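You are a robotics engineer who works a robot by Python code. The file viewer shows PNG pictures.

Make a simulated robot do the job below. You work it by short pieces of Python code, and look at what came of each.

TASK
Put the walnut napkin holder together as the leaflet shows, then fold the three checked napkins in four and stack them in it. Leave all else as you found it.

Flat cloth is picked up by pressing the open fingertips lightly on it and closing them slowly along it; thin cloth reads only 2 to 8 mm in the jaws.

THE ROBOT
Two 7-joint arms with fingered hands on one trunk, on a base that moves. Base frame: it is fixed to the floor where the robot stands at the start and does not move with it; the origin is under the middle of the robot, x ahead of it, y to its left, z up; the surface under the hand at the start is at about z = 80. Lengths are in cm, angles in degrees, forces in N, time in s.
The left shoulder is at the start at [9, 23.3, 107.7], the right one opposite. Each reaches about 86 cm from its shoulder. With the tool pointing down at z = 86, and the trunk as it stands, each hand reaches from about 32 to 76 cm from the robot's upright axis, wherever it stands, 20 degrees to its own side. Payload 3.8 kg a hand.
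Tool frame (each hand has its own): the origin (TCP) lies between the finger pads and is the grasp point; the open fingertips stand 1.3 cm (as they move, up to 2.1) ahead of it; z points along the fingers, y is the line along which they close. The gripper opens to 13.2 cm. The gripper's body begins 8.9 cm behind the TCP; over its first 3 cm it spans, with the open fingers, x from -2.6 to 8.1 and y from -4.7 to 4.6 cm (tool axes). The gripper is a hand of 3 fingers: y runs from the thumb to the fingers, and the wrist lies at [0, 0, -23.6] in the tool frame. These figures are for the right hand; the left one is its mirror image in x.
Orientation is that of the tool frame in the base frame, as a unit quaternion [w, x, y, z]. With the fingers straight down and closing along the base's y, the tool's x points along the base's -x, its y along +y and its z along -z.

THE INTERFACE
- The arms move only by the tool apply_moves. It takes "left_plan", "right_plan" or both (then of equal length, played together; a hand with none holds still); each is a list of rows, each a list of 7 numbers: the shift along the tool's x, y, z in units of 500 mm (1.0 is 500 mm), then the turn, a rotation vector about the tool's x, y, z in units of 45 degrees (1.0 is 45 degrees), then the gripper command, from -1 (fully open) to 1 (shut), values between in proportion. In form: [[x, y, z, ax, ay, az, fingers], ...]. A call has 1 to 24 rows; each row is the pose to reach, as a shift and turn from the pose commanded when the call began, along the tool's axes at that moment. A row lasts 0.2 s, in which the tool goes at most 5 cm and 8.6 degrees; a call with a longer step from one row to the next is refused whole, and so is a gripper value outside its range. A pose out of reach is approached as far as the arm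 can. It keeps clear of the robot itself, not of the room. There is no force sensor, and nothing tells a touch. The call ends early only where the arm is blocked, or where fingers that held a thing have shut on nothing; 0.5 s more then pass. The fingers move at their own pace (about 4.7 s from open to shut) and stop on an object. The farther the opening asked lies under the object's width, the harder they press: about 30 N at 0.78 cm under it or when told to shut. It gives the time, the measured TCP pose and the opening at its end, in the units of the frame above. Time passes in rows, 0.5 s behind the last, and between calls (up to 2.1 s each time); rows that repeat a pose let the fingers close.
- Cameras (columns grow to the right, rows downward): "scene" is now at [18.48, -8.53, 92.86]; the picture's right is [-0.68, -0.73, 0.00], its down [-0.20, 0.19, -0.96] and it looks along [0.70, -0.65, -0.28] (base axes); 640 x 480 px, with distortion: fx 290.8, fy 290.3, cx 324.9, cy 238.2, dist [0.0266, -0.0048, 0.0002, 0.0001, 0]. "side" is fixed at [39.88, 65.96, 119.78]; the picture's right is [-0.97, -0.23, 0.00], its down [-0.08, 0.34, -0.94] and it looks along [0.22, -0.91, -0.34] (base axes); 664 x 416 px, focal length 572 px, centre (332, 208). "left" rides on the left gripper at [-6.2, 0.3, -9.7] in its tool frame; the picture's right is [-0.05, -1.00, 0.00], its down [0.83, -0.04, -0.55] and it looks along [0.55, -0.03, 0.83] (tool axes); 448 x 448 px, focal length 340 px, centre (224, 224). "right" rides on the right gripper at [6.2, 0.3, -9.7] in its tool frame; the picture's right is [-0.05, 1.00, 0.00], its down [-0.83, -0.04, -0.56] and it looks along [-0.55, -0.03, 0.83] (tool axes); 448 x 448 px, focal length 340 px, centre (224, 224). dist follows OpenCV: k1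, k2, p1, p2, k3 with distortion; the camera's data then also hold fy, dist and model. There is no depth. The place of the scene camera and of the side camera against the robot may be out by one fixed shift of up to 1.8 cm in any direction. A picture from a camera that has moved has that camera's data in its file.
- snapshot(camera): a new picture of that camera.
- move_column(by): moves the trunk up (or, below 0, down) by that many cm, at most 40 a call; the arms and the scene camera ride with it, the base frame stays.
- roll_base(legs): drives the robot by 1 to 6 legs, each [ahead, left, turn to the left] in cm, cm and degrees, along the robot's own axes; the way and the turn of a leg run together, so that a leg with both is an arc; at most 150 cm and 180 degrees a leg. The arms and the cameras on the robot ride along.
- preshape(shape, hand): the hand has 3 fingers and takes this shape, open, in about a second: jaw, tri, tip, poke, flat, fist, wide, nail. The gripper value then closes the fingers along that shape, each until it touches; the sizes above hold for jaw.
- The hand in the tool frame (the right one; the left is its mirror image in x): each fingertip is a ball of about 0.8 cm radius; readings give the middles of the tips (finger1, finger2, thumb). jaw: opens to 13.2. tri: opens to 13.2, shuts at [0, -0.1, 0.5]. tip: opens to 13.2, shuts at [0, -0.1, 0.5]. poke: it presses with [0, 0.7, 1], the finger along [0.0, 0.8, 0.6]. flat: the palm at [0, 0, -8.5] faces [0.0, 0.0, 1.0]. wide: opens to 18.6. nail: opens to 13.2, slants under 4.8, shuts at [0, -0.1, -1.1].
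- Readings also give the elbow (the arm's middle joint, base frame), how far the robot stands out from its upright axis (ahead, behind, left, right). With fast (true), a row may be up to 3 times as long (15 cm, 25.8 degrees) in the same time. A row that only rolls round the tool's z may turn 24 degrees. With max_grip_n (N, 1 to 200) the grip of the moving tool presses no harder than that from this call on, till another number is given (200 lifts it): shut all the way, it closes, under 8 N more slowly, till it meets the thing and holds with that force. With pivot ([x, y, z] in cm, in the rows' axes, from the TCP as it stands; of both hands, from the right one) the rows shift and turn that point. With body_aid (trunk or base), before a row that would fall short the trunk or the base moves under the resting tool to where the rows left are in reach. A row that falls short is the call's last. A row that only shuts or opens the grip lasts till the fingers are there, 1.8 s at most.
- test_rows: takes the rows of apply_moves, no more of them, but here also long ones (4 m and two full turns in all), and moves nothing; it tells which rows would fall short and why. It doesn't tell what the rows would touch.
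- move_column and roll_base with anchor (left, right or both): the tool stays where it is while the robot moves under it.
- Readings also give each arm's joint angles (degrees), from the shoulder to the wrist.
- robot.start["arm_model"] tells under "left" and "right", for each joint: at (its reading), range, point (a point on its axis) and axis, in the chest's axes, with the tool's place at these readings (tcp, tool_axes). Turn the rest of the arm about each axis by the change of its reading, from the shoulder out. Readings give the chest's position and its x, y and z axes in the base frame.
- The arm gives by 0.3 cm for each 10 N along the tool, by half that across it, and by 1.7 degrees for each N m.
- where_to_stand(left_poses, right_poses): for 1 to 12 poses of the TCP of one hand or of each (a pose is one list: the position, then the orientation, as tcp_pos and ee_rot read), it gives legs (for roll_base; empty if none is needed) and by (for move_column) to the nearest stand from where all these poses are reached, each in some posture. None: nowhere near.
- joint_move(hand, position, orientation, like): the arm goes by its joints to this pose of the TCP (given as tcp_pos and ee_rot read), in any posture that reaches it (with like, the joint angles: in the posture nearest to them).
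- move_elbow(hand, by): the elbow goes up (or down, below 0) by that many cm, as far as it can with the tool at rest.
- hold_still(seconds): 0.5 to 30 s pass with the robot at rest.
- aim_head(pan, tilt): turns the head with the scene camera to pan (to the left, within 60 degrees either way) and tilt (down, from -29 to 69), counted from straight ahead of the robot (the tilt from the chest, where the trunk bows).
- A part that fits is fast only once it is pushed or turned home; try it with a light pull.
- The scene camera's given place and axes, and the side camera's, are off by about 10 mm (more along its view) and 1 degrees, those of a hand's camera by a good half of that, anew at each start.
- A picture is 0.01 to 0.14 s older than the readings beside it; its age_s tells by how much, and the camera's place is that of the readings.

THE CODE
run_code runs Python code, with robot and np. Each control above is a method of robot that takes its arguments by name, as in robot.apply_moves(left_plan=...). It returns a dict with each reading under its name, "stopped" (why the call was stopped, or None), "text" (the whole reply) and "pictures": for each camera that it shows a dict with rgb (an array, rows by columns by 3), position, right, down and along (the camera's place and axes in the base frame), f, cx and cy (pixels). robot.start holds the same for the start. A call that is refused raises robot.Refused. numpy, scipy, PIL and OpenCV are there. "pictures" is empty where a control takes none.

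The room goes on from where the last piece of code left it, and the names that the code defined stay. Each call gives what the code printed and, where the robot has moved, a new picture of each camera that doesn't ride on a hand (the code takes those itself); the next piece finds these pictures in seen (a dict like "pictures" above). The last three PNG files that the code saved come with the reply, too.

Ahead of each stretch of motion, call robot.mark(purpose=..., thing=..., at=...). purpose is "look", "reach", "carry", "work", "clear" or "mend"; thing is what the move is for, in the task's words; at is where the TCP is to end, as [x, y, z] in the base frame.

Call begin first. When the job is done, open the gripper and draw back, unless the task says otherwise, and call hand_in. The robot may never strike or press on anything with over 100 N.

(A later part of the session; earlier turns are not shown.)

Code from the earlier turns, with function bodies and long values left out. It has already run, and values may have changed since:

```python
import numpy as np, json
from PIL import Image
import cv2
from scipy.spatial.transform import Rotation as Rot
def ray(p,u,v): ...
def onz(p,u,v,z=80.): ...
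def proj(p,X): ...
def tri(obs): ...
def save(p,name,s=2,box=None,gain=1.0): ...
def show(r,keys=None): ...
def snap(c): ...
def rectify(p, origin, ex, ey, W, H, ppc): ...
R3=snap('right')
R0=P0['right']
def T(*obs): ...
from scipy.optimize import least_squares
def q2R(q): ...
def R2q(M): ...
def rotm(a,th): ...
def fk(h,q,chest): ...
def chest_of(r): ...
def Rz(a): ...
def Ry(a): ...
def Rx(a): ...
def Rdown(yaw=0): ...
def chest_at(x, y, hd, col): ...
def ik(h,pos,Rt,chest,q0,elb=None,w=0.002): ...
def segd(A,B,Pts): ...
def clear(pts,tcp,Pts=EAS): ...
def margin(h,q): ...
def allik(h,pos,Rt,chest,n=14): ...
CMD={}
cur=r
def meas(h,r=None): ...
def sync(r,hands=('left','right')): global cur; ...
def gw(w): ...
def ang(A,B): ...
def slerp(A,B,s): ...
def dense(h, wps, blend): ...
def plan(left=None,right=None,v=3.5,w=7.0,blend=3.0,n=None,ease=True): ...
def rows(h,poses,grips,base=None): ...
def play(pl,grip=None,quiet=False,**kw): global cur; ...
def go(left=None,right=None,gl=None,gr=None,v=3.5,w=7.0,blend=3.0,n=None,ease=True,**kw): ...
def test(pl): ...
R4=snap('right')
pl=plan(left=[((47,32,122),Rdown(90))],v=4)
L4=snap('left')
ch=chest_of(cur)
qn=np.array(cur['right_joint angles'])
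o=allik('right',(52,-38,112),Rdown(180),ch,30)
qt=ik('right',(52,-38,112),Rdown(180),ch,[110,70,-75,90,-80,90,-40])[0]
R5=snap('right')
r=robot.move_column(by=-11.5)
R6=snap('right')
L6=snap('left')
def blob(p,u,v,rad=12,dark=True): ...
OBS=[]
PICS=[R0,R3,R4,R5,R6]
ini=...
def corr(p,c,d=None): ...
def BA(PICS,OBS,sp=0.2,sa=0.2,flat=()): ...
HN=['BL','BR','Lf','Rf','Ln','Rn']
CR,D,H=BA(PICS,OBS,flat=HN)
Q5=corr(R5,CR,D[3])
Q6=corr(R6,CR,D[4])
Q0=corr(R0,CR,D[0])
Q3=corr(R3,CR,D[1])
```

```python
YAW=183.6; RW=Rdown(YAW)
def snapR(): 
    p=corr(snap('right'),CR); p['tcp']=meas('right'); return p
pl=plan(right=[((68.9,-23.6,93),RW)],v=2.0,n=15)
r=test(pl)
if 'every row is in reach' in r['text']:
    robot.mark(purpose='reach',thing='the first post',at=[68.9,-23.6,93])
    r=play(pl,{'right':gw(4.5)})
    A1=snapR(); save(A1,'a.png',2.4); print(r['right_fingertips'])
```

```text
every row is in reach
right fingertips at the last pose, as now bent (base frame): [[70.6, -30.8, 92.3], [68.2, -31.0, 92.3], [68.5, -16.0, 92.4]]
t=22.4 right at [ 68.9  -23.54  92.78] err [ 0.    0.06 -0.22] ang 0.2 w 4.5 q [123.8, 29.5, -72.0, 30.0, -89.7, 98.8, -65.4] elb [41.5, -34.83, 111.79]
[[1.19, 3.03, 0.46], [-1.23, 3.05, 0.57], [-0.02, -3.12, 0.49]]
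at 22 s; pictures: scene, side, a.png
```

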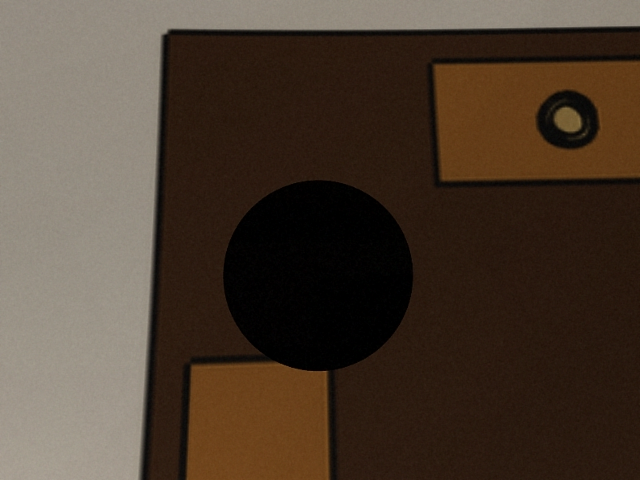

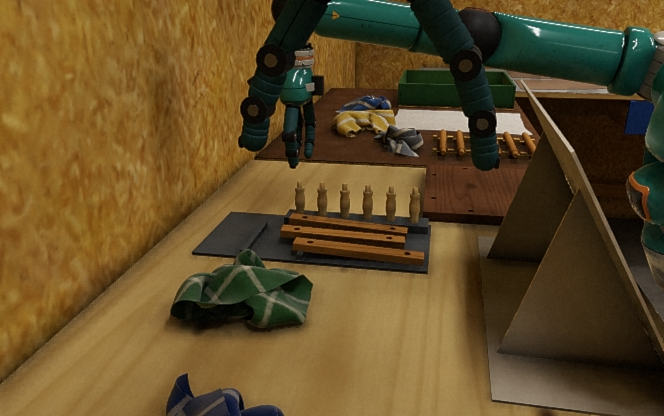

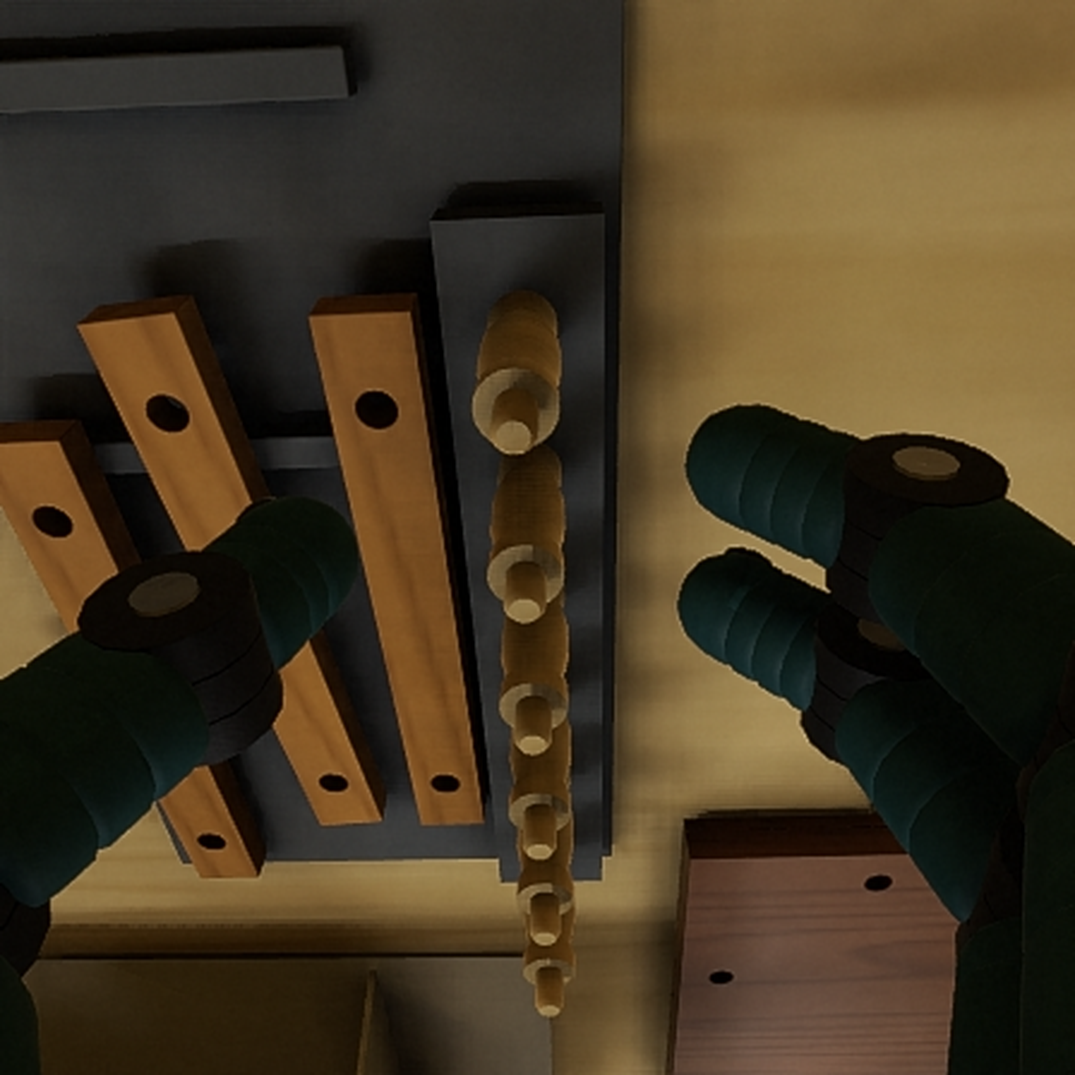

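```python
def raw(p):  # undo the mount correction
    return p['raw']
def snapR(): 
    p0=snap('right'); p=corr(p0,CR); p['raw']=p0; p['tcp']=meas('right'); p['tips']=cur['right_fingertips']; return p
A1=snapR()
PICS=[R0,R3,R4,R5,R6,A1['raw']]
OBS=[o for o in OBS if o[1] in HN and o[0]<5]
for n,(u,v) in dict(BL=(877,882),Lf=(720,976)).items():
    b=blob(A1,u/2.4,v/2.4,9); OBS.append((5,n,b[0],b[1]))
for i,s,d in [(5,2.4,dict(r1f=(377,410),r1n=(444,783),r2f=(167,413),r2n=(333,782),r3f=(52,521),r3n=(210,841))),(1,2,dict(r1n=(715,517),r1f=(702,647),r2n=(764,515),r2f=(758,644),r3f=(810,616))),(3,2.4,dict(r2n=(69,201)))]:
    for n,(u,v) in d.items():
        b=blob(PICS[i],u/s,v/s,13 if i==5 else 5 if i==1 else 8); OBS.append((i,n,b[0],b[1]))
for i,s,d in [(5,2.4,dict(p6=(513,438),p5=(524,608),p4=(533,741),p3=(539,846),p2=(545,934),p1=(549,1008))),(3,2.4,dict(p1=(207,303),p2=(173,198),p3=(134,76))),(4,2.4,dict(p1=(66,424))),(0,2,dict(p1=(866,313),p6=(784,638),p5=(796,588)))]:
    for n,(u,v) in d.items(): OBS.append((i,n,u/s,v/s))
OBS=[o for o in OBS if o[1]!='p4']
CR,D,H=BA(PICS,OBS,flat=HN); print(D)
for k,v in H.items(): print(k,v)
def overlay(p,pts,name,s=2.4,box=None,rad=None,gain=1.2):
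    im=np.clip(255*(p['rgb']/255.)**(1/gain),0,255).astype(np.uint8); box=box or (0,0,im.shape[1],im.shape[0])
    im=cv2.resize(im[box[1]:box[3],box[0]:box[2]],None,fx=s,fy=s,interpolation=cv2.INTER_CUBIC)
    for k,X in enumerate(pts):
        u,v=(proj(p,X)[0]-box[:2])*s
        if rad: cv2.circle(im,(int(u),int(v)),int(s*p['f']*rad/np.linalg.norm(X-p['position'])),(255,0,0),1)
        cv2.drawMarker(im,(int(u),int(v)),(0,255,255),cv2.MARKER_CROSS,8,1)
    Image.fromarray(im).save(name)
A1=snapR(); tp,tR=A1['tcp']
overlay(A1,[tp+tR@np.array(t) for t in A1['tips']],'a.png',4,(80,100,360,320),0.8,1.6)
for k,(u,v) in dict(p6=(513,438),p5=(524,608),p4=(533,741),p3=(539,846),p2=(545,934),p1=(549,1008)).items(): print(k,onz(A1,u/2.4,v/2.4,H['p2'][2]))
```

```text
code12:34: RuntimeWarning: invalid value encountered in sqrt
  cov=np.linalg.inv(s.jac.T@s.jac); print('cam',x[:6],'+-',np.sqrt(np.diag(cov))[:6],'rms px',0.3*np.sqrt((s.fun[:2*len(OBS)]**2).mean()))
cam [ 0.45 -0.06 -0.04  0.36 -0.28 -0.52] +- [0.14 0.25 0.34 0.13 0.21 0.28] rms px 0.07648796488153121
[[-0.04 -0.04  0.06 -0.01 -0.08  0.15]
 [ 0.02  0.04 -0.04  0.04  0.07  0.14]
 [ 0.01  0.05  0.03  0.05 -0.01  0.16]
 [-0.01 -0.01 -0.03  0.13  0.   -0.13]
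 [-0.03 -0.04  0.04  0.01 -0.01 -0.13]
 [ 0.04 -0.01 -0.06  0.03 -0.07 -0.15]]
BL [ 46.27 -37.69  82.88]
BR [ 47.25 -52.65  82.89]
Lf [ 39.22 -32.43  82.87]
Ln [ 24.23 -33.39  82.88]
Rf [ 40.93 -58.77  82.89]
Rn [ 25.93 -59.75  82.91]
p1 [ 48.67 -24.56  89.06]
p2 [ 52.7  -24.35  89.02]
p3 [ 56.74 -24.13  89.  ]
p5 [ 64.61 -23.71  88.96]
p6 [ 68.58 -23.49  88.99]
r1f [ 66.74 -19.94  83.84]
r1n [ 51.76 -20.82  82.85]
r2f [ 66.55 -14.72  83.85]
r2n [ 51.68 -16.8   82.84]
r3f [ 63.15 -10.67  83.61]
r3n [-230.32  114.45 -119.47]
p6 [ 68.5  -23.5   89.02]
p5 [ 64.54 -23.73  89.02]
p4 [ 60.54 -23.97  89.02]
p3 [ 56.58 -24.18  89.02]
p2 [ 52.5  -24.42  89.02]
p1 [ 48.35 -24.64  89.02]
at 22 s; pictures: a.png
```

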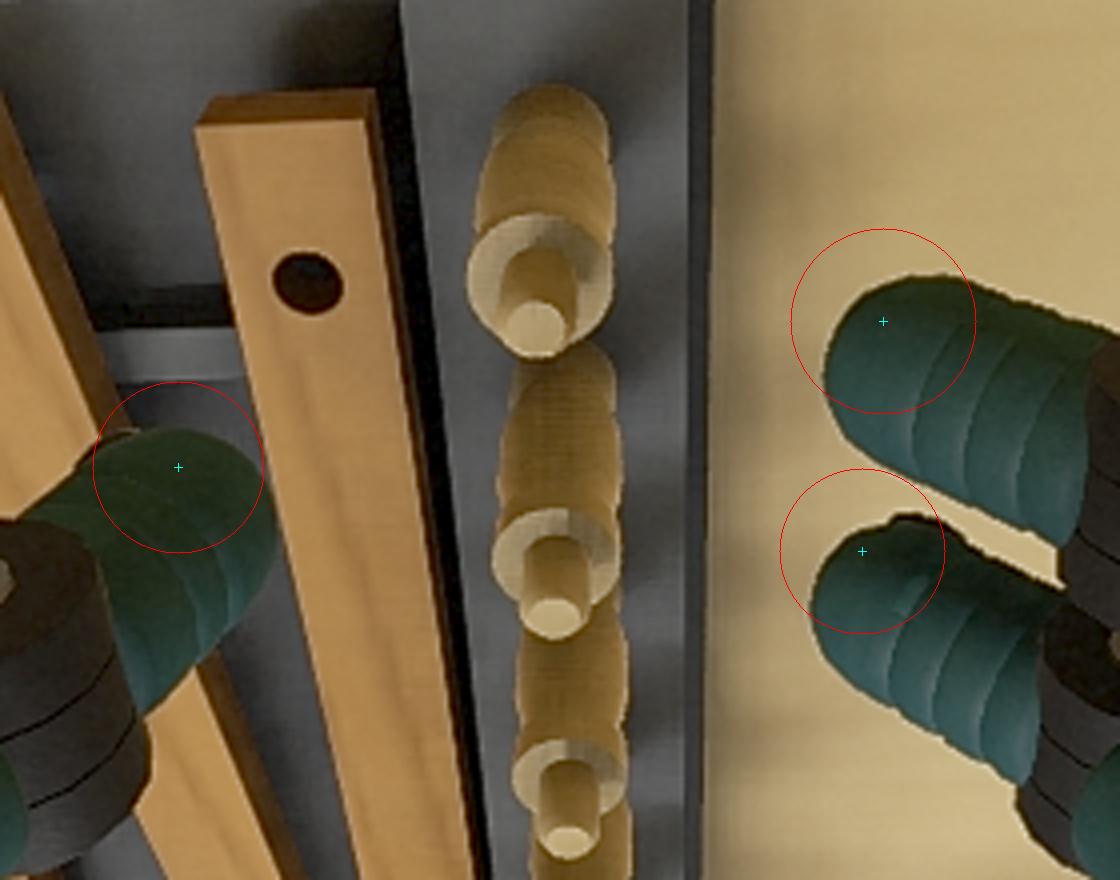

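```python
OBS=[o for o in OBS if o[1]!='r3n']
TIPOBS=[(A1['raw'],tp+tR@np.array(t),(80+u/4,100+v/4)) for t,(u,v) in zip(A1['tips'],[(917,367),(895,603),(191,514)])]
def BA(PICS,OBS,sp=0.2,sa=0.2,flat=()):
    names=sorted({o[1] for o in OBS}); X0=np.array([tri([(PICS[i],u,v) for i,n,u,v in OBS if n==nm])[0] for nm in names])
    ii=[names.index(f) for f in flat]
    def f(x):
        c=x[:6]; D=x[6:6+6*len(PICS)].reshape(-1,6); X=x[6+6*len(PICS):].reshape(-1,3); Q=[corr(p,c,d) for p,d in zip(PICS,D)]
        e=[(proj(Q[i],X[names.index(n)])[0]-(u,v))/0.3 for i,n,u,v in OBS]
        e2=[(proj(corr(p,c),X_)[0]-uv)/1.2 for p,X_,uv in TIPOBS]
        return np.r_[np.ravel(e),np.ravel(e2),c[:3]/0.4,c[3:]/0.5,(D[:,:3]/sp).ravel(),(D[:,3:]/sa).ravel(),(X[ii,2]-X[ii,2].mean())/0.05 if ii else []]
    s=least_squares(f,np.r_[np.zeros(6+6*len(PICS)),X0.ravel()]); x=s.x
    cov=np.linalg.inv(s.jac.T@s.jac); print('cam',x[:6],'+-',np.sqrt(np.diag(cov))[:6],'rms px',0.3*np.sqrt((s.fun[:2*len(OBS)]**2).mean()))
    return x[:6],x[6:6+6*len(PICS)].reshape(-1,6),dict(zip(names,x[6+6*len(PICS):].reshape(-1,3)))
CR,D,H=BA(PICS,OBS,flat=HN); print(D)
for k,v in H.items(): print(k,v)
A1=snapR()
overlay(A1,[tp+tR@np.array(t) for t in A1['tips']],'a.png',4,(80,100,360,320),0.8,1.6)
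zt=H['p6'][2]-D[5][2]
PT={}
for k,(u,v) in dict(p6=(513,438),p5=(524,608),p4=(533,741),p3=(539,846),p2=(545,934),p1=(549,1008)).items(): PT[k]=onz(A1,u/2.4,v/2.4,zt); print(k,PT[k])
def onaxis(p,u,v,xy):
    o,d=ray(p,u,v); t=((np.array(xy[:2])-o[:2])@d[:2])/(d[:2]@d[:2]); return o+t*d
for n,(u,v) in dict(shoulder=(540,285),foot=(553,140)).items(): print(n,onaxis(A1,80+u/4,100+v/4,PT['p6']))
dd=lambda X,px: px/340*((X-A1['position'])@A1['along'])
print('collar dia',dd(PT['p6']-[0,0,1.2],146/4),'tip dia',dd(PT['p6'],58/4),'peg',dd(PT['p6']-[0,0,1],76/4),'bulge',dd(PT['p6']-[0,0,3.5],138/4))
```

```text
cam [ 0.22 -0.47  0.32  0.38 -0.16 -0.64] +- [0.04 0.04 0.08 0.13 0.17 0.21] rms px 0.07861682355309181
[[ 0.04  0.1   0.05  0.04 -0.12  0.16]
 [-0.02  0.11  0.03  0.06  0.09  0.17]
 [ 0.1   0.1   0.07  0.09 -0.08  0.17]
 [-0.07 -0.12 -0.    0.11  0.02 -0.1 ]
 [-0.1  -0.17 -0.01 -0.   -0.   -0.1 ]
 [ 0.05 -0.01 -0.15  0.04 -0.11 -0.15]]
BL [ 46.27 -37.66  82.1 ]
BR [ 47.3  -52.73  82.1 ]
Lf [ 39.14 -32.38  82.09]
Ln [ 24.06 -33.4   82.09]
Rf [ 40.95 -58.91  82.1 ]
Rn [ 25.85 -59.95  82.13]
p1 [ 48.65 -24.42  88.33]
p2 [ 52.71 -24.21  88.29]
p3 [ 56.77 -23.97  88.28]
p5 [ 64.71 -23.52  88.25]
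p6 [ 68.7  -23.29  88.29]
r1f [ 66.83 -19.72  83.07]
r1n [ 51.74 -20.65  82.07]
r2f [ 66.62 -14.45  83.08]
r2n [ 51.65 -16.61  82.06]
r3f [ 63.18 -10.39  82.84]
p6 [ 68.62 -23.3   88.44]
p5 [ 64.65 -23.54  88.44]
p4 [ 60.64 -23.8   88.44]
p3 [ 56.66 -24.02  88.44]
p2 [ 52.57 -24.28  88.44]
p1 [ 48.41 -24.5   88.44]
shoulder [ 68.61 -23.33  87.25]
foot [ 68.61 -23.38  82.07]
collar dia 1.7213168502446412 tip dia 0.6410478997044631 peg 0.8866889244708042 bulge 1.822011705960545
at 22 s; pictures: a.png
```

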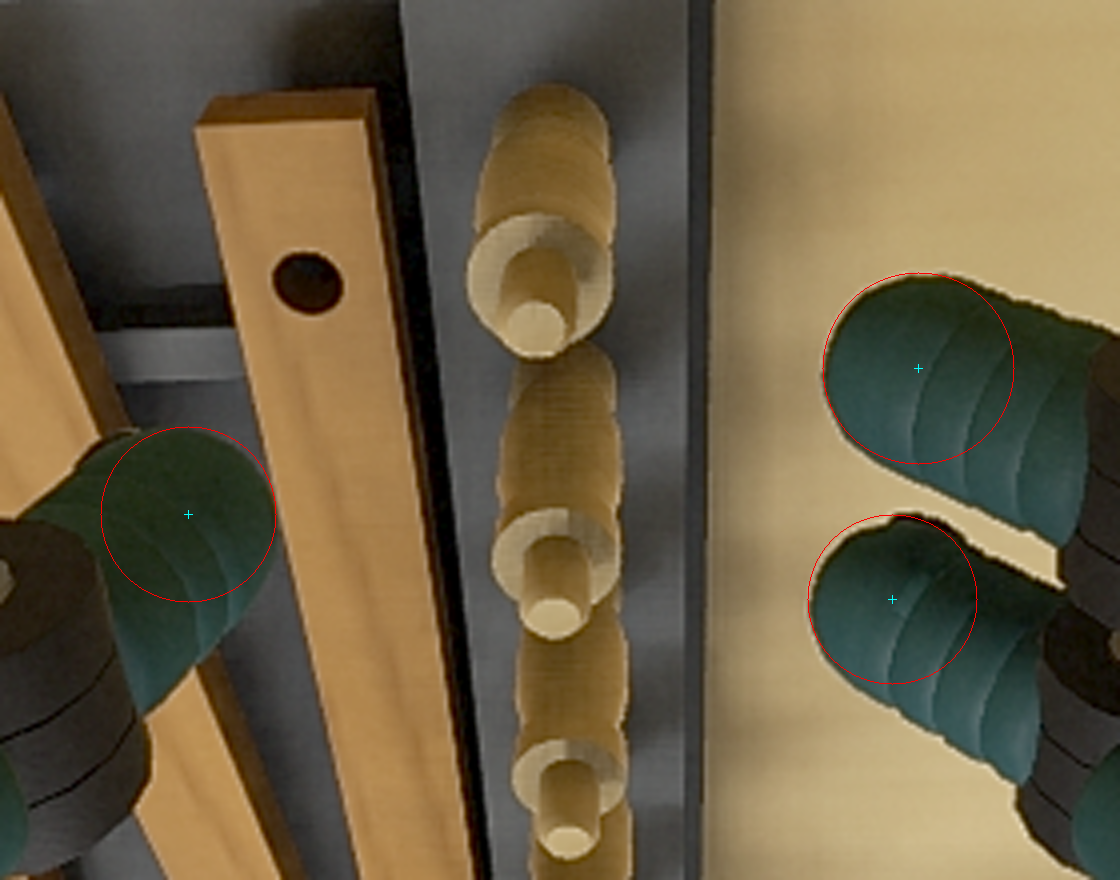

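```python
def grip(h,g,n=1,**kw):
    return play({h:[CMD[h]]*n},{h:g},**kw)
tgt=np.array([PT['p6'][0],PT['p6'][1]+0.15,85.5])
robot.mark(purpose='reach',thing='the first post',at=tgt.tolist())
pl=plan(right=[(tgt+[0,0,4],RW),(tgt,RW)],v=1.8); N=len(pl['right'])
pl['right']+= [pl['right'][-1]]*2
r=play(pl,{'right':[gw(3.4)]*(N+1)+[1.0]},max_grip_n=30)
print(r['right_fingertips'])
A2=snapR(); save(A2,'a.png',2.4,None,1.4)
save(snap('side'),'b.png',6,(260,130,440,260),1.4)
```

```text
t=25.6 right at [ 68.68 -23.14  85.33] err [ 0.06  0.01 -0.17] ang 0.3 w 0.8 q [116.7, 30.7, -72.9, 37.4, -90.9, 92.2, -61.1] elb [41.88, -36.5, 107.89]
[[1.19, 1.02, 0.57], [-1.16, 1.05, 0.48], [0.06, -1.08, 0.26]]
at 26 s; pictures: scene, side, a.png, b.png
```

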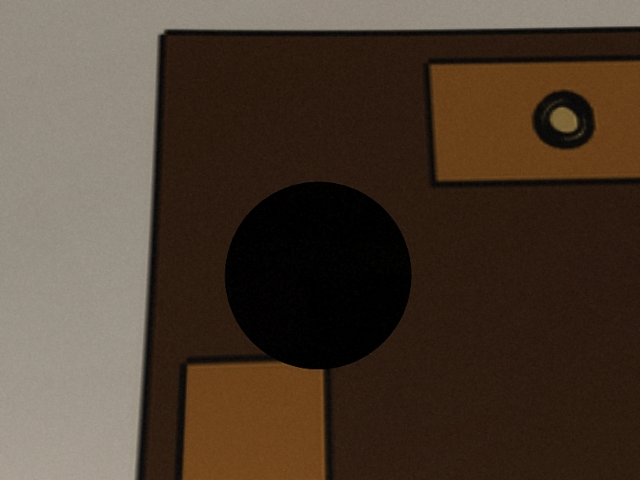

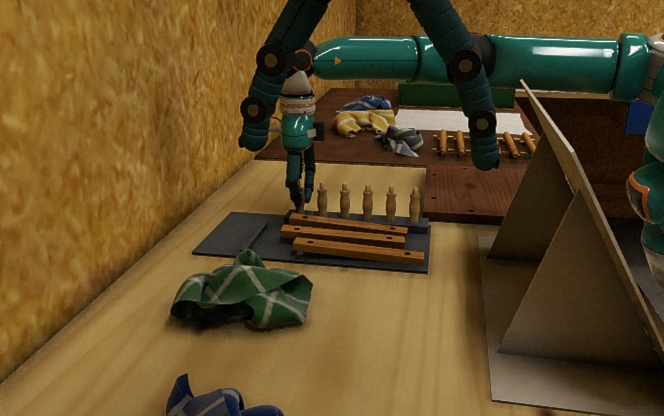

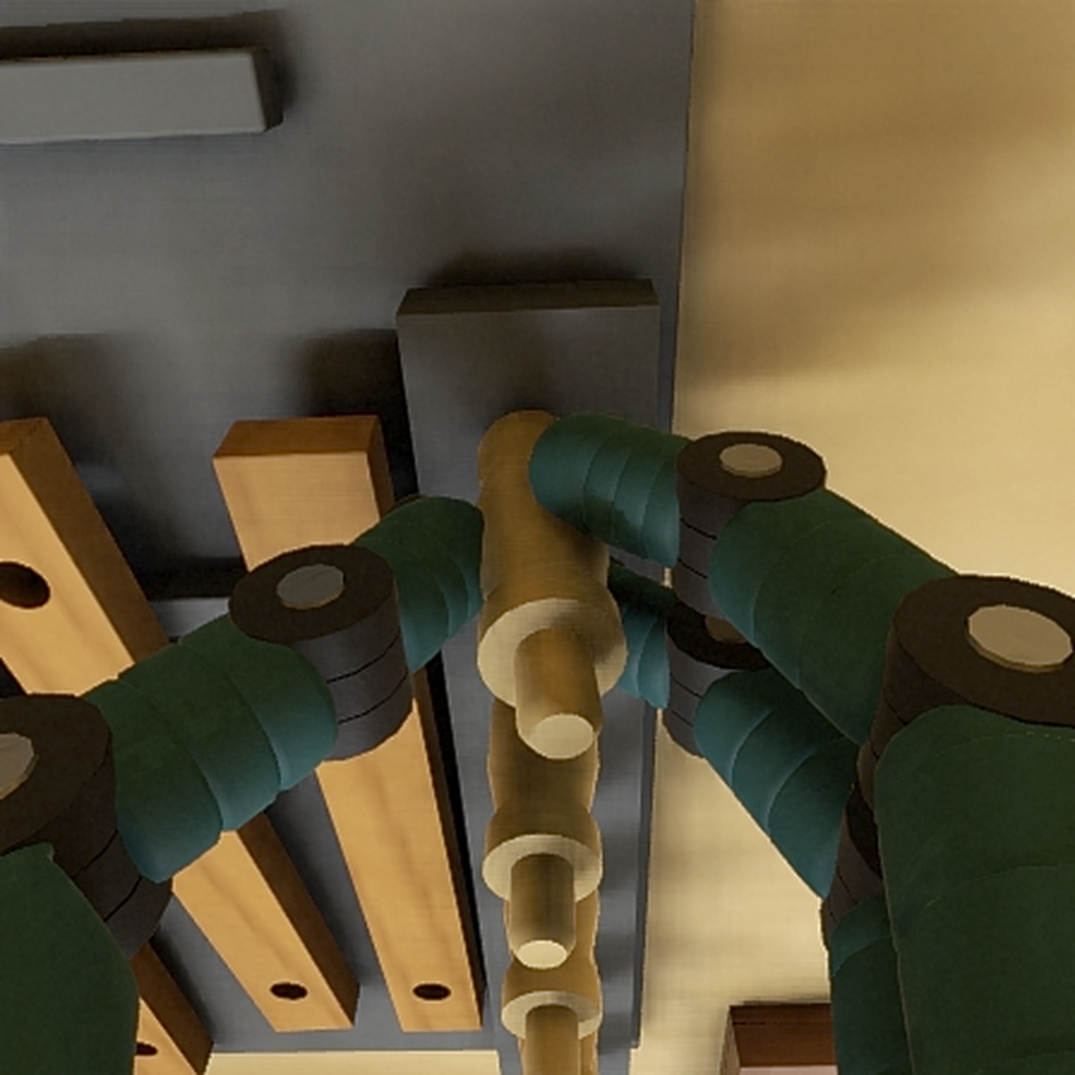

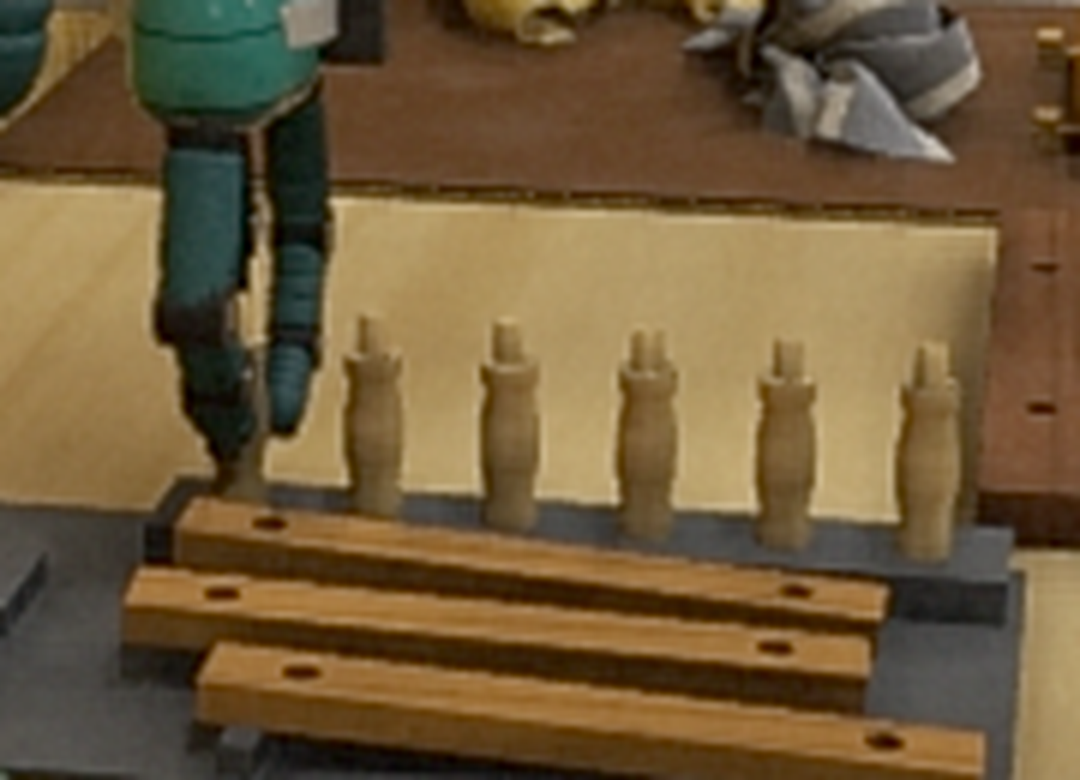

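```python
p0=CMD['right'][0]
tgt=np.array([H['BL'][0]+0.1,H['BL'][1]+0.35,89.3])
robot.mark(purpose='carry',thing='the first post',at=[tgt[0],tgt[1],85.3])
r=go(right=[(p0+[0,0,2.2],RW)],v=0.8,ease=False)
r=go(right=[(p0+[0,-1,4.5],RW),(p0+[-3,-8,5],RW),(tgt,RW)],v=3,blend=3)
A3=snapR(); save(A3,'a.png',2.4,None,1.4); save(A3,'b.png',6,(150,110,310,330),1.6)
print(r['right_fingertips'])
```

```text
t=26.6 right at [ 68.67 -23.14  87.51] err [ 0.05  0.01 -0.19] ang 0.23 w 0.72 q [118.6, 30.9, -72.6, 36.6, -90.3, 94.1, -61.5] elb [41.92, -36.3, 109.0]
t=29.5 right at [ 46.4  -37.28  89.12] err [ 0.03  0.03 -0.18] ang 0.16 w 0.72 q [105.4, 82.4, -65.3, 117.3, -80.0, 91.6, -32.6] elb [29.42, -61.9, 111.4]
[[1.22, 0.9, 0.59], [-1.16, 1.05, 0.48], [0.06, -1.08, 0.26]]
at 29 s; pictures: scene, side, a.png, b.png
```

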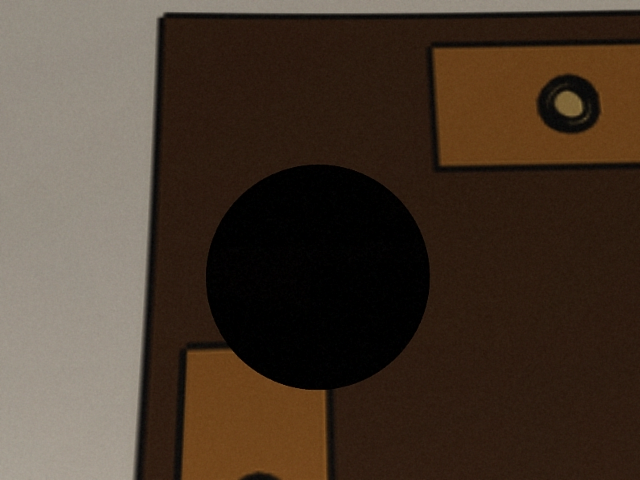

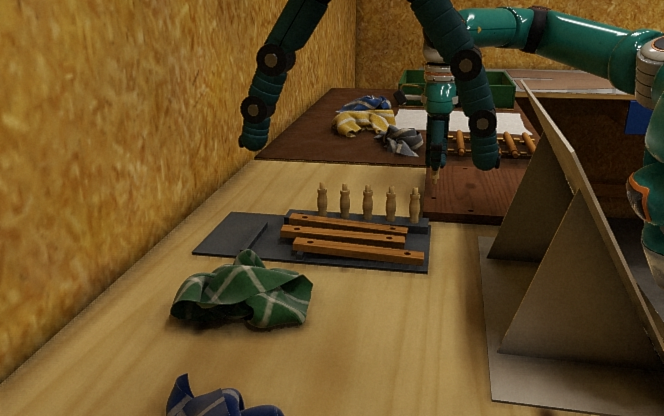

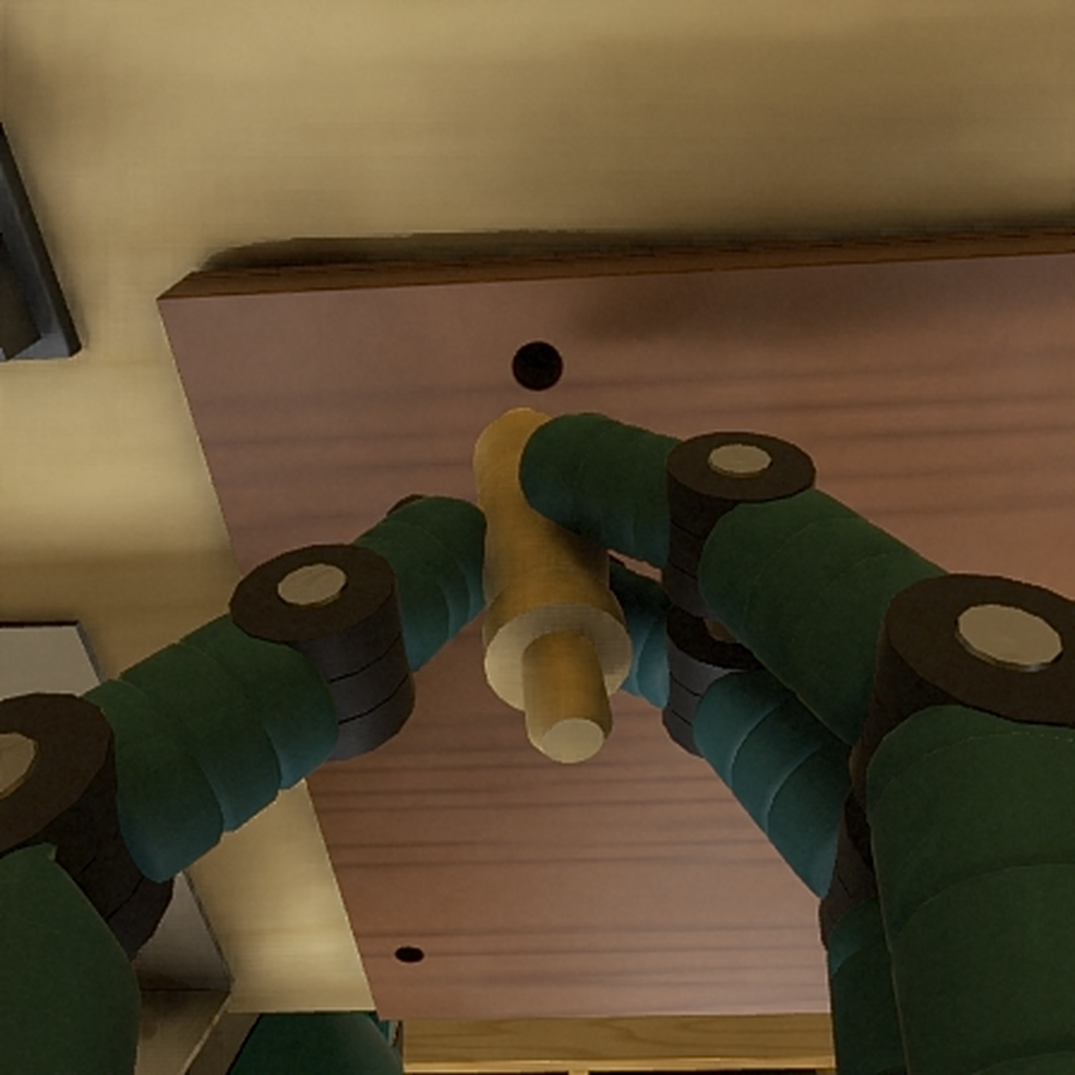

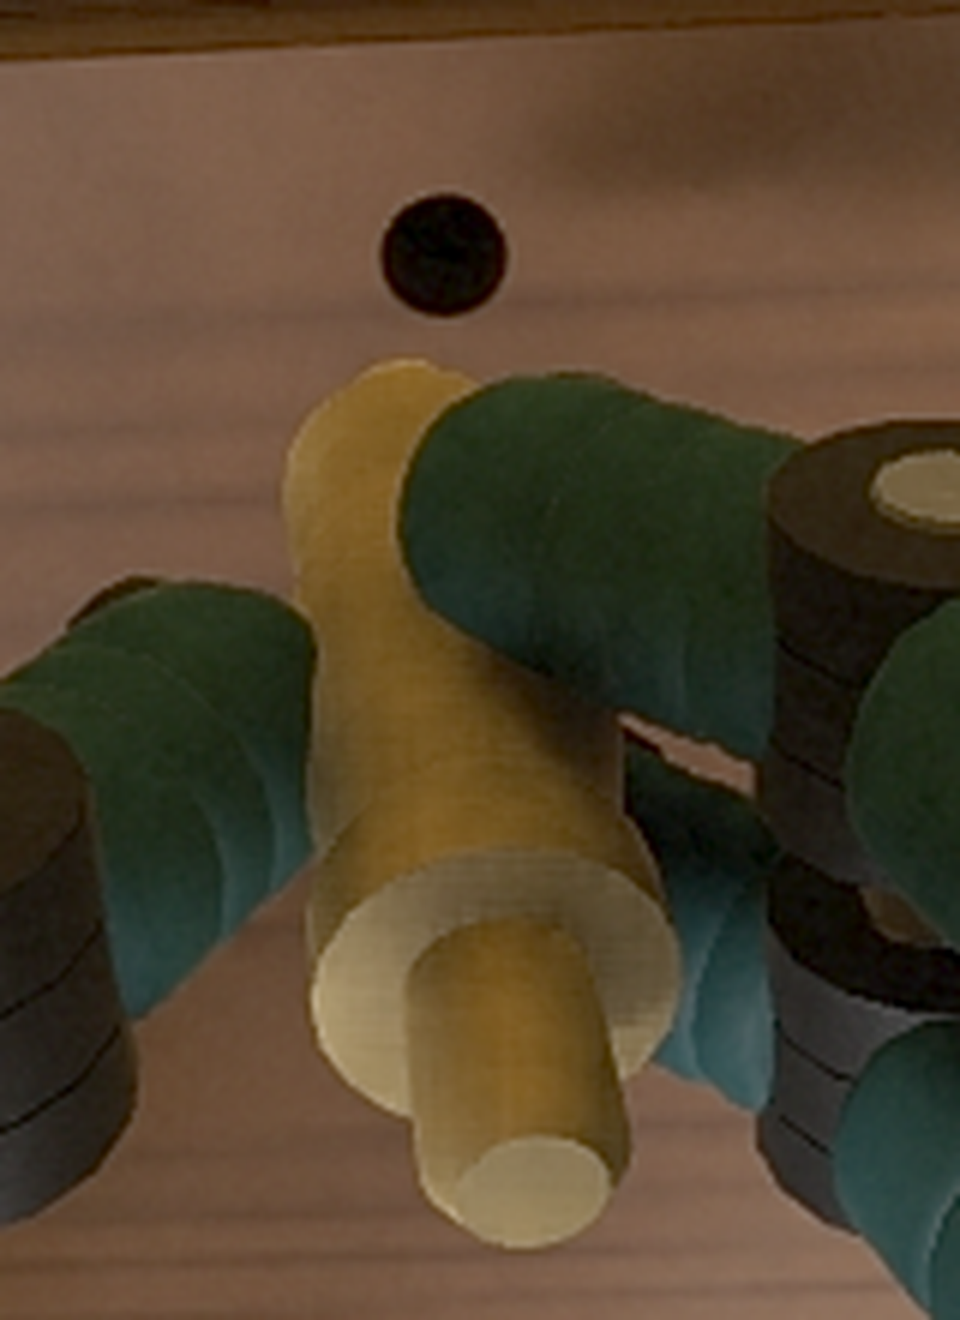

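```python
def circ(c,a,h,rad,n=120):
    e1=np.cross(a,[0,1,0.01]); e1/=np.linalg.norm(e1); e2=np.cross(a,e1); t=np.linspace(0,2*np.pi,n)
    return c+h*a+rad*(np.cos(t)[:,None]*e1+np.sin(t)[:,None]*e2)
def cdist(poly,pt):
    a=poly[:-1]; d=poly[1:]-a; t=np.clip(((pt-a)*d).sum(1)/(d*d).sum(1),0,1); e=pt-a-t[:,None]*d; n=np.linalg.norm(e,axis=1); k=n.argmin()
    return n[k]*np.sign(e[k]@(a[k]-poly.mean(0)))
PC=dict(tip=(3.7,.32),sh=(2.5,.86),col=(-2.5,.86),peg=(-3.45,.45))
def fitpost(p,E,zc,sz=0.08):
    tp,tR=p['tcp']
    def un(x): a=np.array([x[3],x[4],1.]); return x[:3],a/np.linalg.norm(a)
    def f(x):
        c,a=un(x); e=[]
        for k,pts in E.items():
            poly=proj(p,circ(c,a,*PC[k])); e+=[cdist(poly,np.array(q))/0.5 for q in pts]
        return np.r_[e,(c[2]-(tp[2]-zc))/sz]
    s=least_squares(f,np.r_[tp-[0,0,zc],0,0]); c,a=un(s.x)
    print('post centre in tool',tR.T@(c-tp),'tilt x,y (deg)',np.degrees(a[:2]),'rms',0.5*np.sqrt((s.fun**2).mean()).round(2)); return c,a
def drawpost(p,c,a,name,box=(150,110,310,330),s=5):
    im=np.clip(255*(p['rgb']/255.)**(1/1.6),0,255).astype(np.uint8)
    im=cv2.resize(im[box[1]:box[3],box[0]:box[2]],None,fx=s,fy=s,interpolation=cv2.INTER_CUBIC)
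    for k in PC: cv2.polylines(im,[((proj(p,circ(c,a,*PC[k]))-box[:2])*s).astype(np.int32)],True,(255,0,0),1)
    Image.fromarray(im).save(name)
cv=lambda pts:[(150+u/6,110+v/6) for u,v in pts]
E=dict(tip=cv([(455,1200),(611,1182),(540,1137),(525,1249)]),sh=cv([(316,1000),(680,980),(510,850),(350,1080),(650,1055),(400,880),(620,878)]),col=cv([(285,490),(300,430),(340,390),(470,383)]),peg=cv([(405,360),(365,372),(440,372)]))
for sz in (0.08,5): c,a=fitpost(A3,E,0.6,sz); print('tip',c-3.7*a)
c,a=fitpost(A3,E,0.6); drawpost(A3,c,a,'a.png')
b=blob(A3,537/2.4,365/2.4,16); b2=blob(A3,409/2.4,954/2.4,10)
for z in (82.0,82.1,82.2,82.3):
    X=onz(A3,b[0],b[1],z); X2=onz(A3,b2[0],b2[1],z); print(z,X,X2,np.linalg.norm(X-X2),np.linalg.norm(H['BL']-H['Ln']), b[2])
save(snap('side'),'b.png',10,(400,140,480,210),1.5)
```

```text
post centre in tool [0.04 0.27 0.44] tilt x,y (deg) [-0.72 -5.89] rms 0.415
tip [ 46.51 -37.16  84.99]
post centre in tool [0.07 0.27 0.41] tilt x,y (deg) [-0.57 -5.86] rms 0.335
tip [ 46.52 -37.17  85.03]
post centre in tool [0.04 0.27 0.44] tilt x,y (deg) [-0.72 -5.89] rms 0.415
82.0 [ 46.46 -37.47  82.  ] [ 23.97 -33.22  82.  ] 22.88639154034217 22.61501820208101 20.326429487699833
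82.1 [ 46.5  -37.47  82.1 ] [ 24.15 -33.25  82.1 ] 22.74628947429303 22.61501820208101 20.326429487699833
82.2 [ 46.54 -37.47  82.2 ] [ 24.32 -33.28  82.2 ] 22.60618740824388 22.61501820208101 20.326429487699833
82.3 [ 46.58 -37.47  82.3 ] [ 24.5 -33.3  82.3] 22.466085342194738 22.61501820208101 20.326429487699833
at 29 s; pictures: a.png, b.png
```

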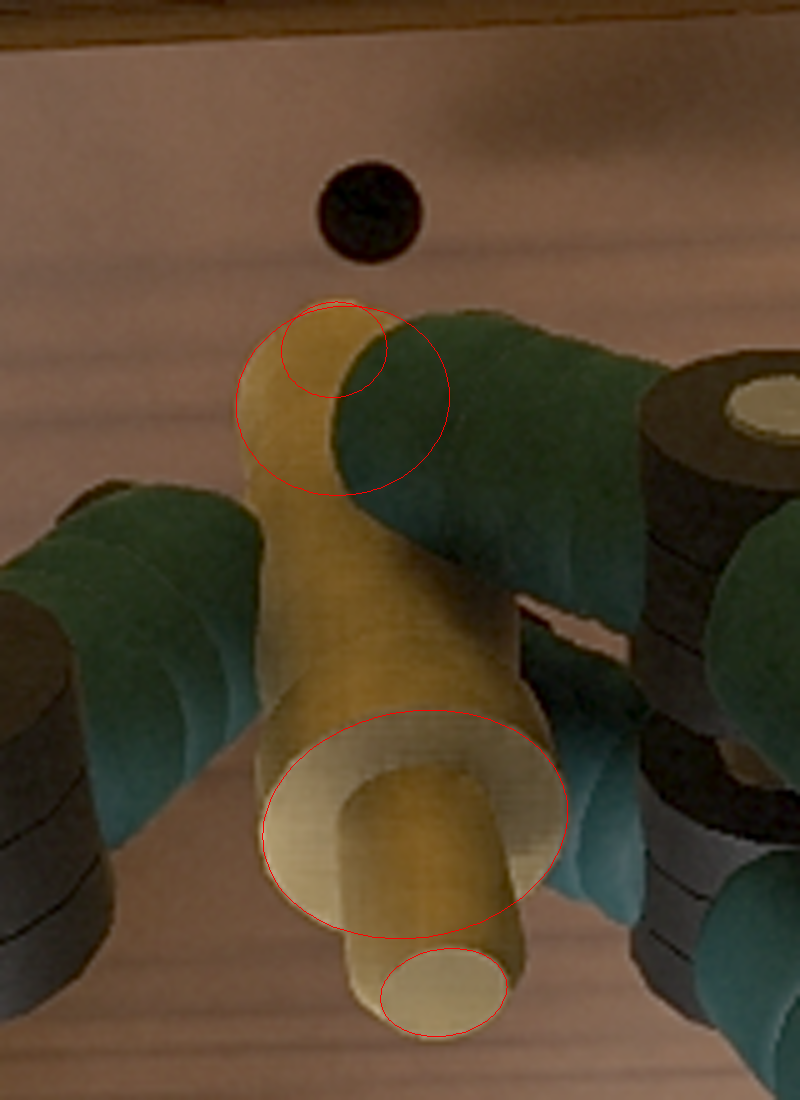

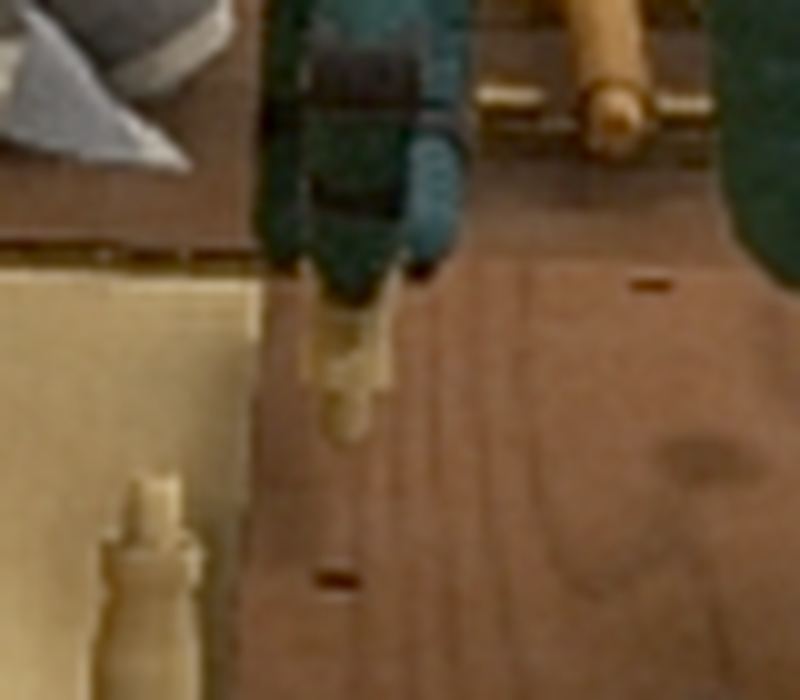

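```python
def rot_to(a,b):
    v=np.cross(a,b); s=np.linalg.norm(v); return np.eye(3) if s<1e-9 else rotm(v/s,np.arctan2(s,a@b))
def aligned(p,c,a,hole,h):
    # command pose so that the post is upright with its lower tip h above the hole
    tp,tR=p['tcp']; dR=rot_to(a,np.array([0,0,1.])); tip=c-3.7*a
    pm=np.array(hole)+[0,0,h]+dR@(tp-tip)
    return pm+(p['cmd'][0]-tp), dR@p['cmd'][1]
A3['cmd']=CMD['right']
hole=onz(A3,b[0],b[1],82.18)
pa,Ra=aligned(A3,c,a,hole,0.0); print(pa)
r=go(right=[(pa+[0,0,1.0],Ra),(pa+[0,0,0.35],Ra)],v=0.7,w=2.5,blend=0.3)
A4=snapR(); save(A4,'a.png',6,(150,110,310,330),1.6); save(snap('side'),'b.png',10,(400,140,480,210),1.5)
tp,tR=meas('right'); tipT=A3['tcp'][1].T@(c-3.7*a-A3['tcp'][0]); print('tip now',tp+tR@tipT,'hole',hole)
```

```text
[ 46.45 -37.18  86.48]
t=30.9 right at [ 46.53 -37.13  86.65] err [ 0.08  0.05 -0.18] ang 0.41 w 0.72 q [105.1, 77.8, -68.2, 117.2, -85.2, 94.5, -29.3] elb [31.3, -60.42, 110.31]
tip now [ 46.61 -37.43  82.53] hole [ 46.53 -37.47  82.18]
at 31 s; pictures: scene, side, a.png, b.png
```

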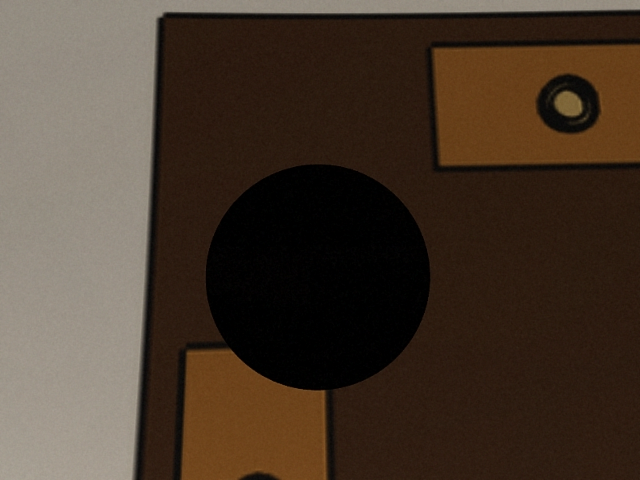

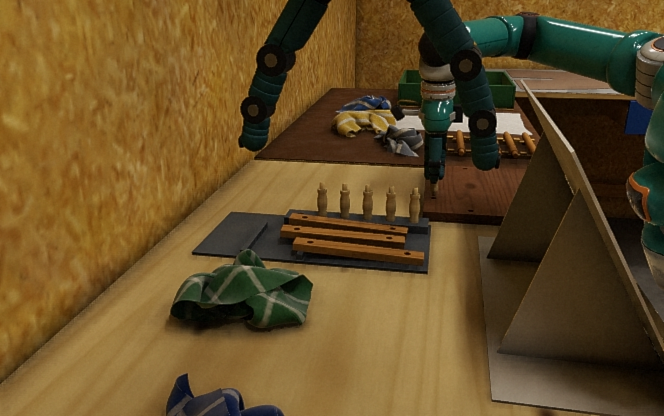

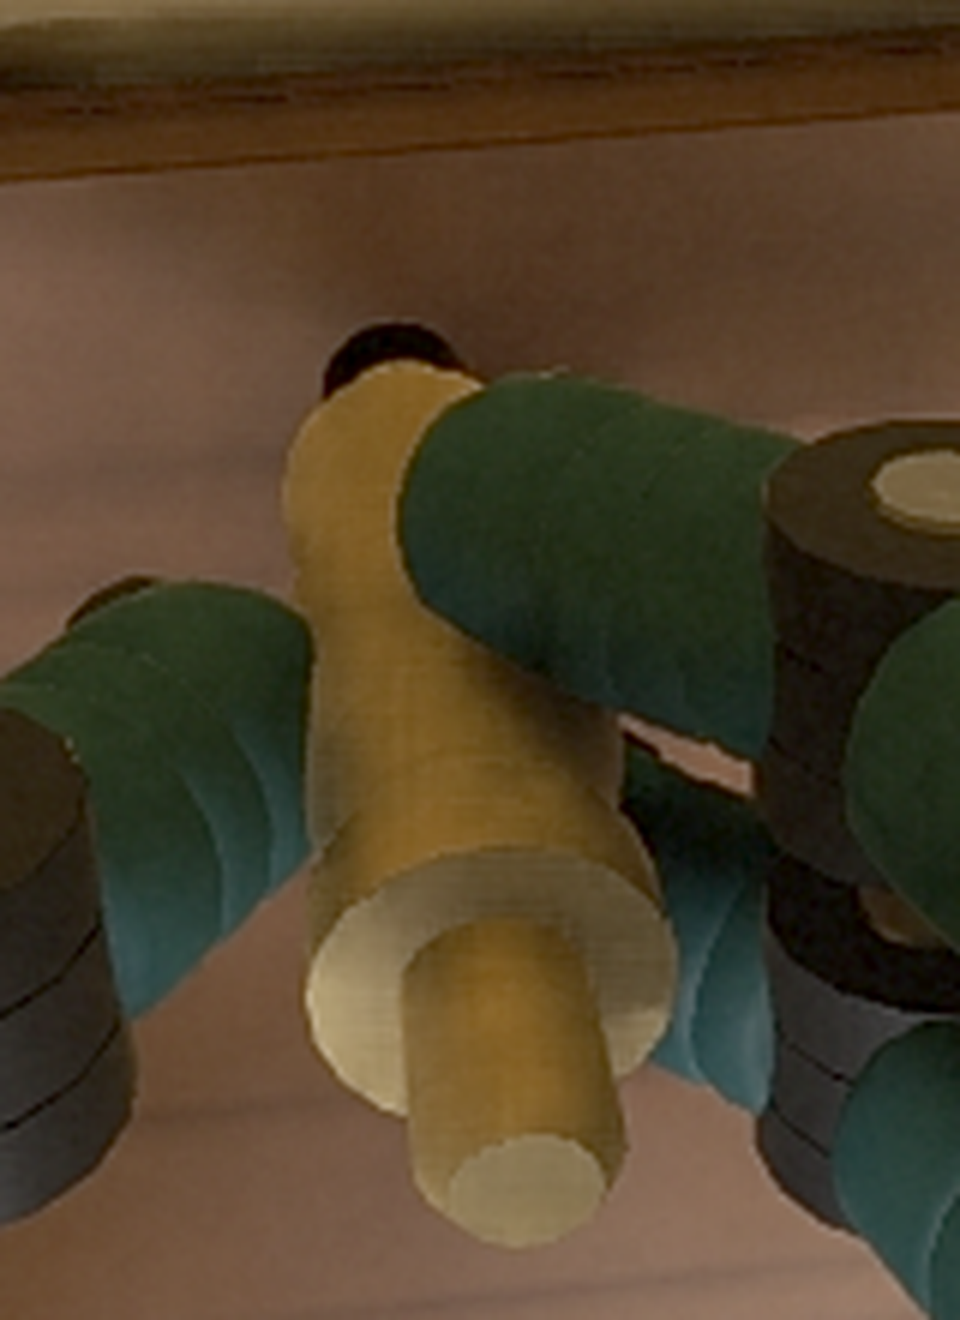

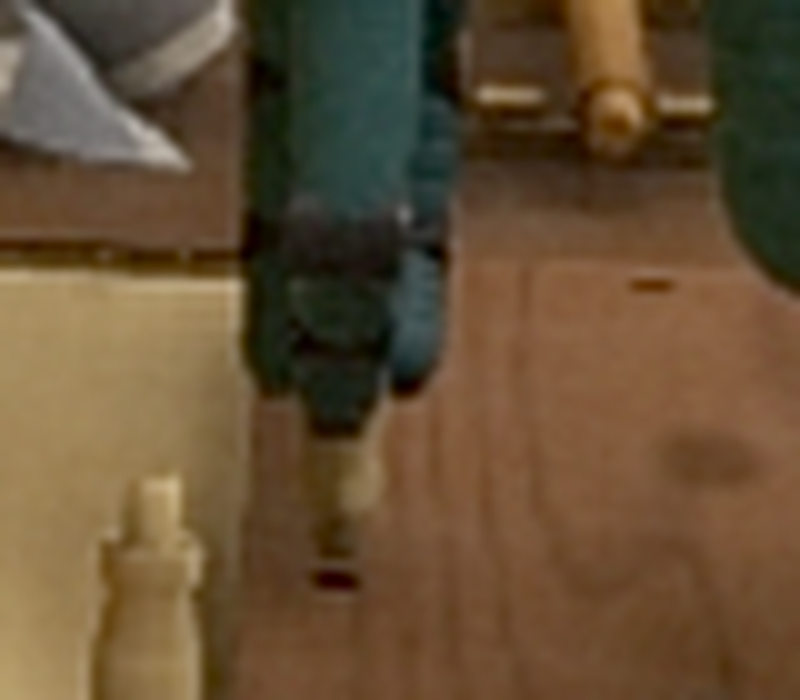

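```python
robot.mark(purpose='work',thing='the first post',at=(pa+[0,0,-1.35]).tolist())
pa=pa+[-0.04,0,0]
r=go(right=[(pa+[0,0,-1.2],Ra)],v=0.4,ease=False)
r=go(right=[(pa+[0,0,-1.9],Ra)],v=0.25,ease=False)
print(r['right_fingertips'])
A5=snapR(); save(A5,'a.png',6,(150,110,310,330),1.6); save(snap('side'),'b.png',10,(400,140,480,210),1.5)
```

```text
t=32.0 right at [ 46.42 -37.12  85.11] err [ 0.01  0.06 -0.17] ang 0.41 w 0.75 q [103.4, 77.5, -68.8, 117.7, -87.0, 93.0, -28.9] elb [31.3, -60.5, 109.59]
t=32.8 right at [ 46.46 -37.12  84.97] err [0.05 0.06 0.39] ang 0.56 w 0.75 q [103.1, 77.3, -68.8, 117.6, -87.3, 92.9, -28.9] elb [31.38, -60.51, 109.5]
[[1.25, 0.82, 0.49], [-1.2, 0.89, 0.53], [0.06, -1.08, 0.26]]
at 33 s; pictures: scene, side, a.png, b.png
```

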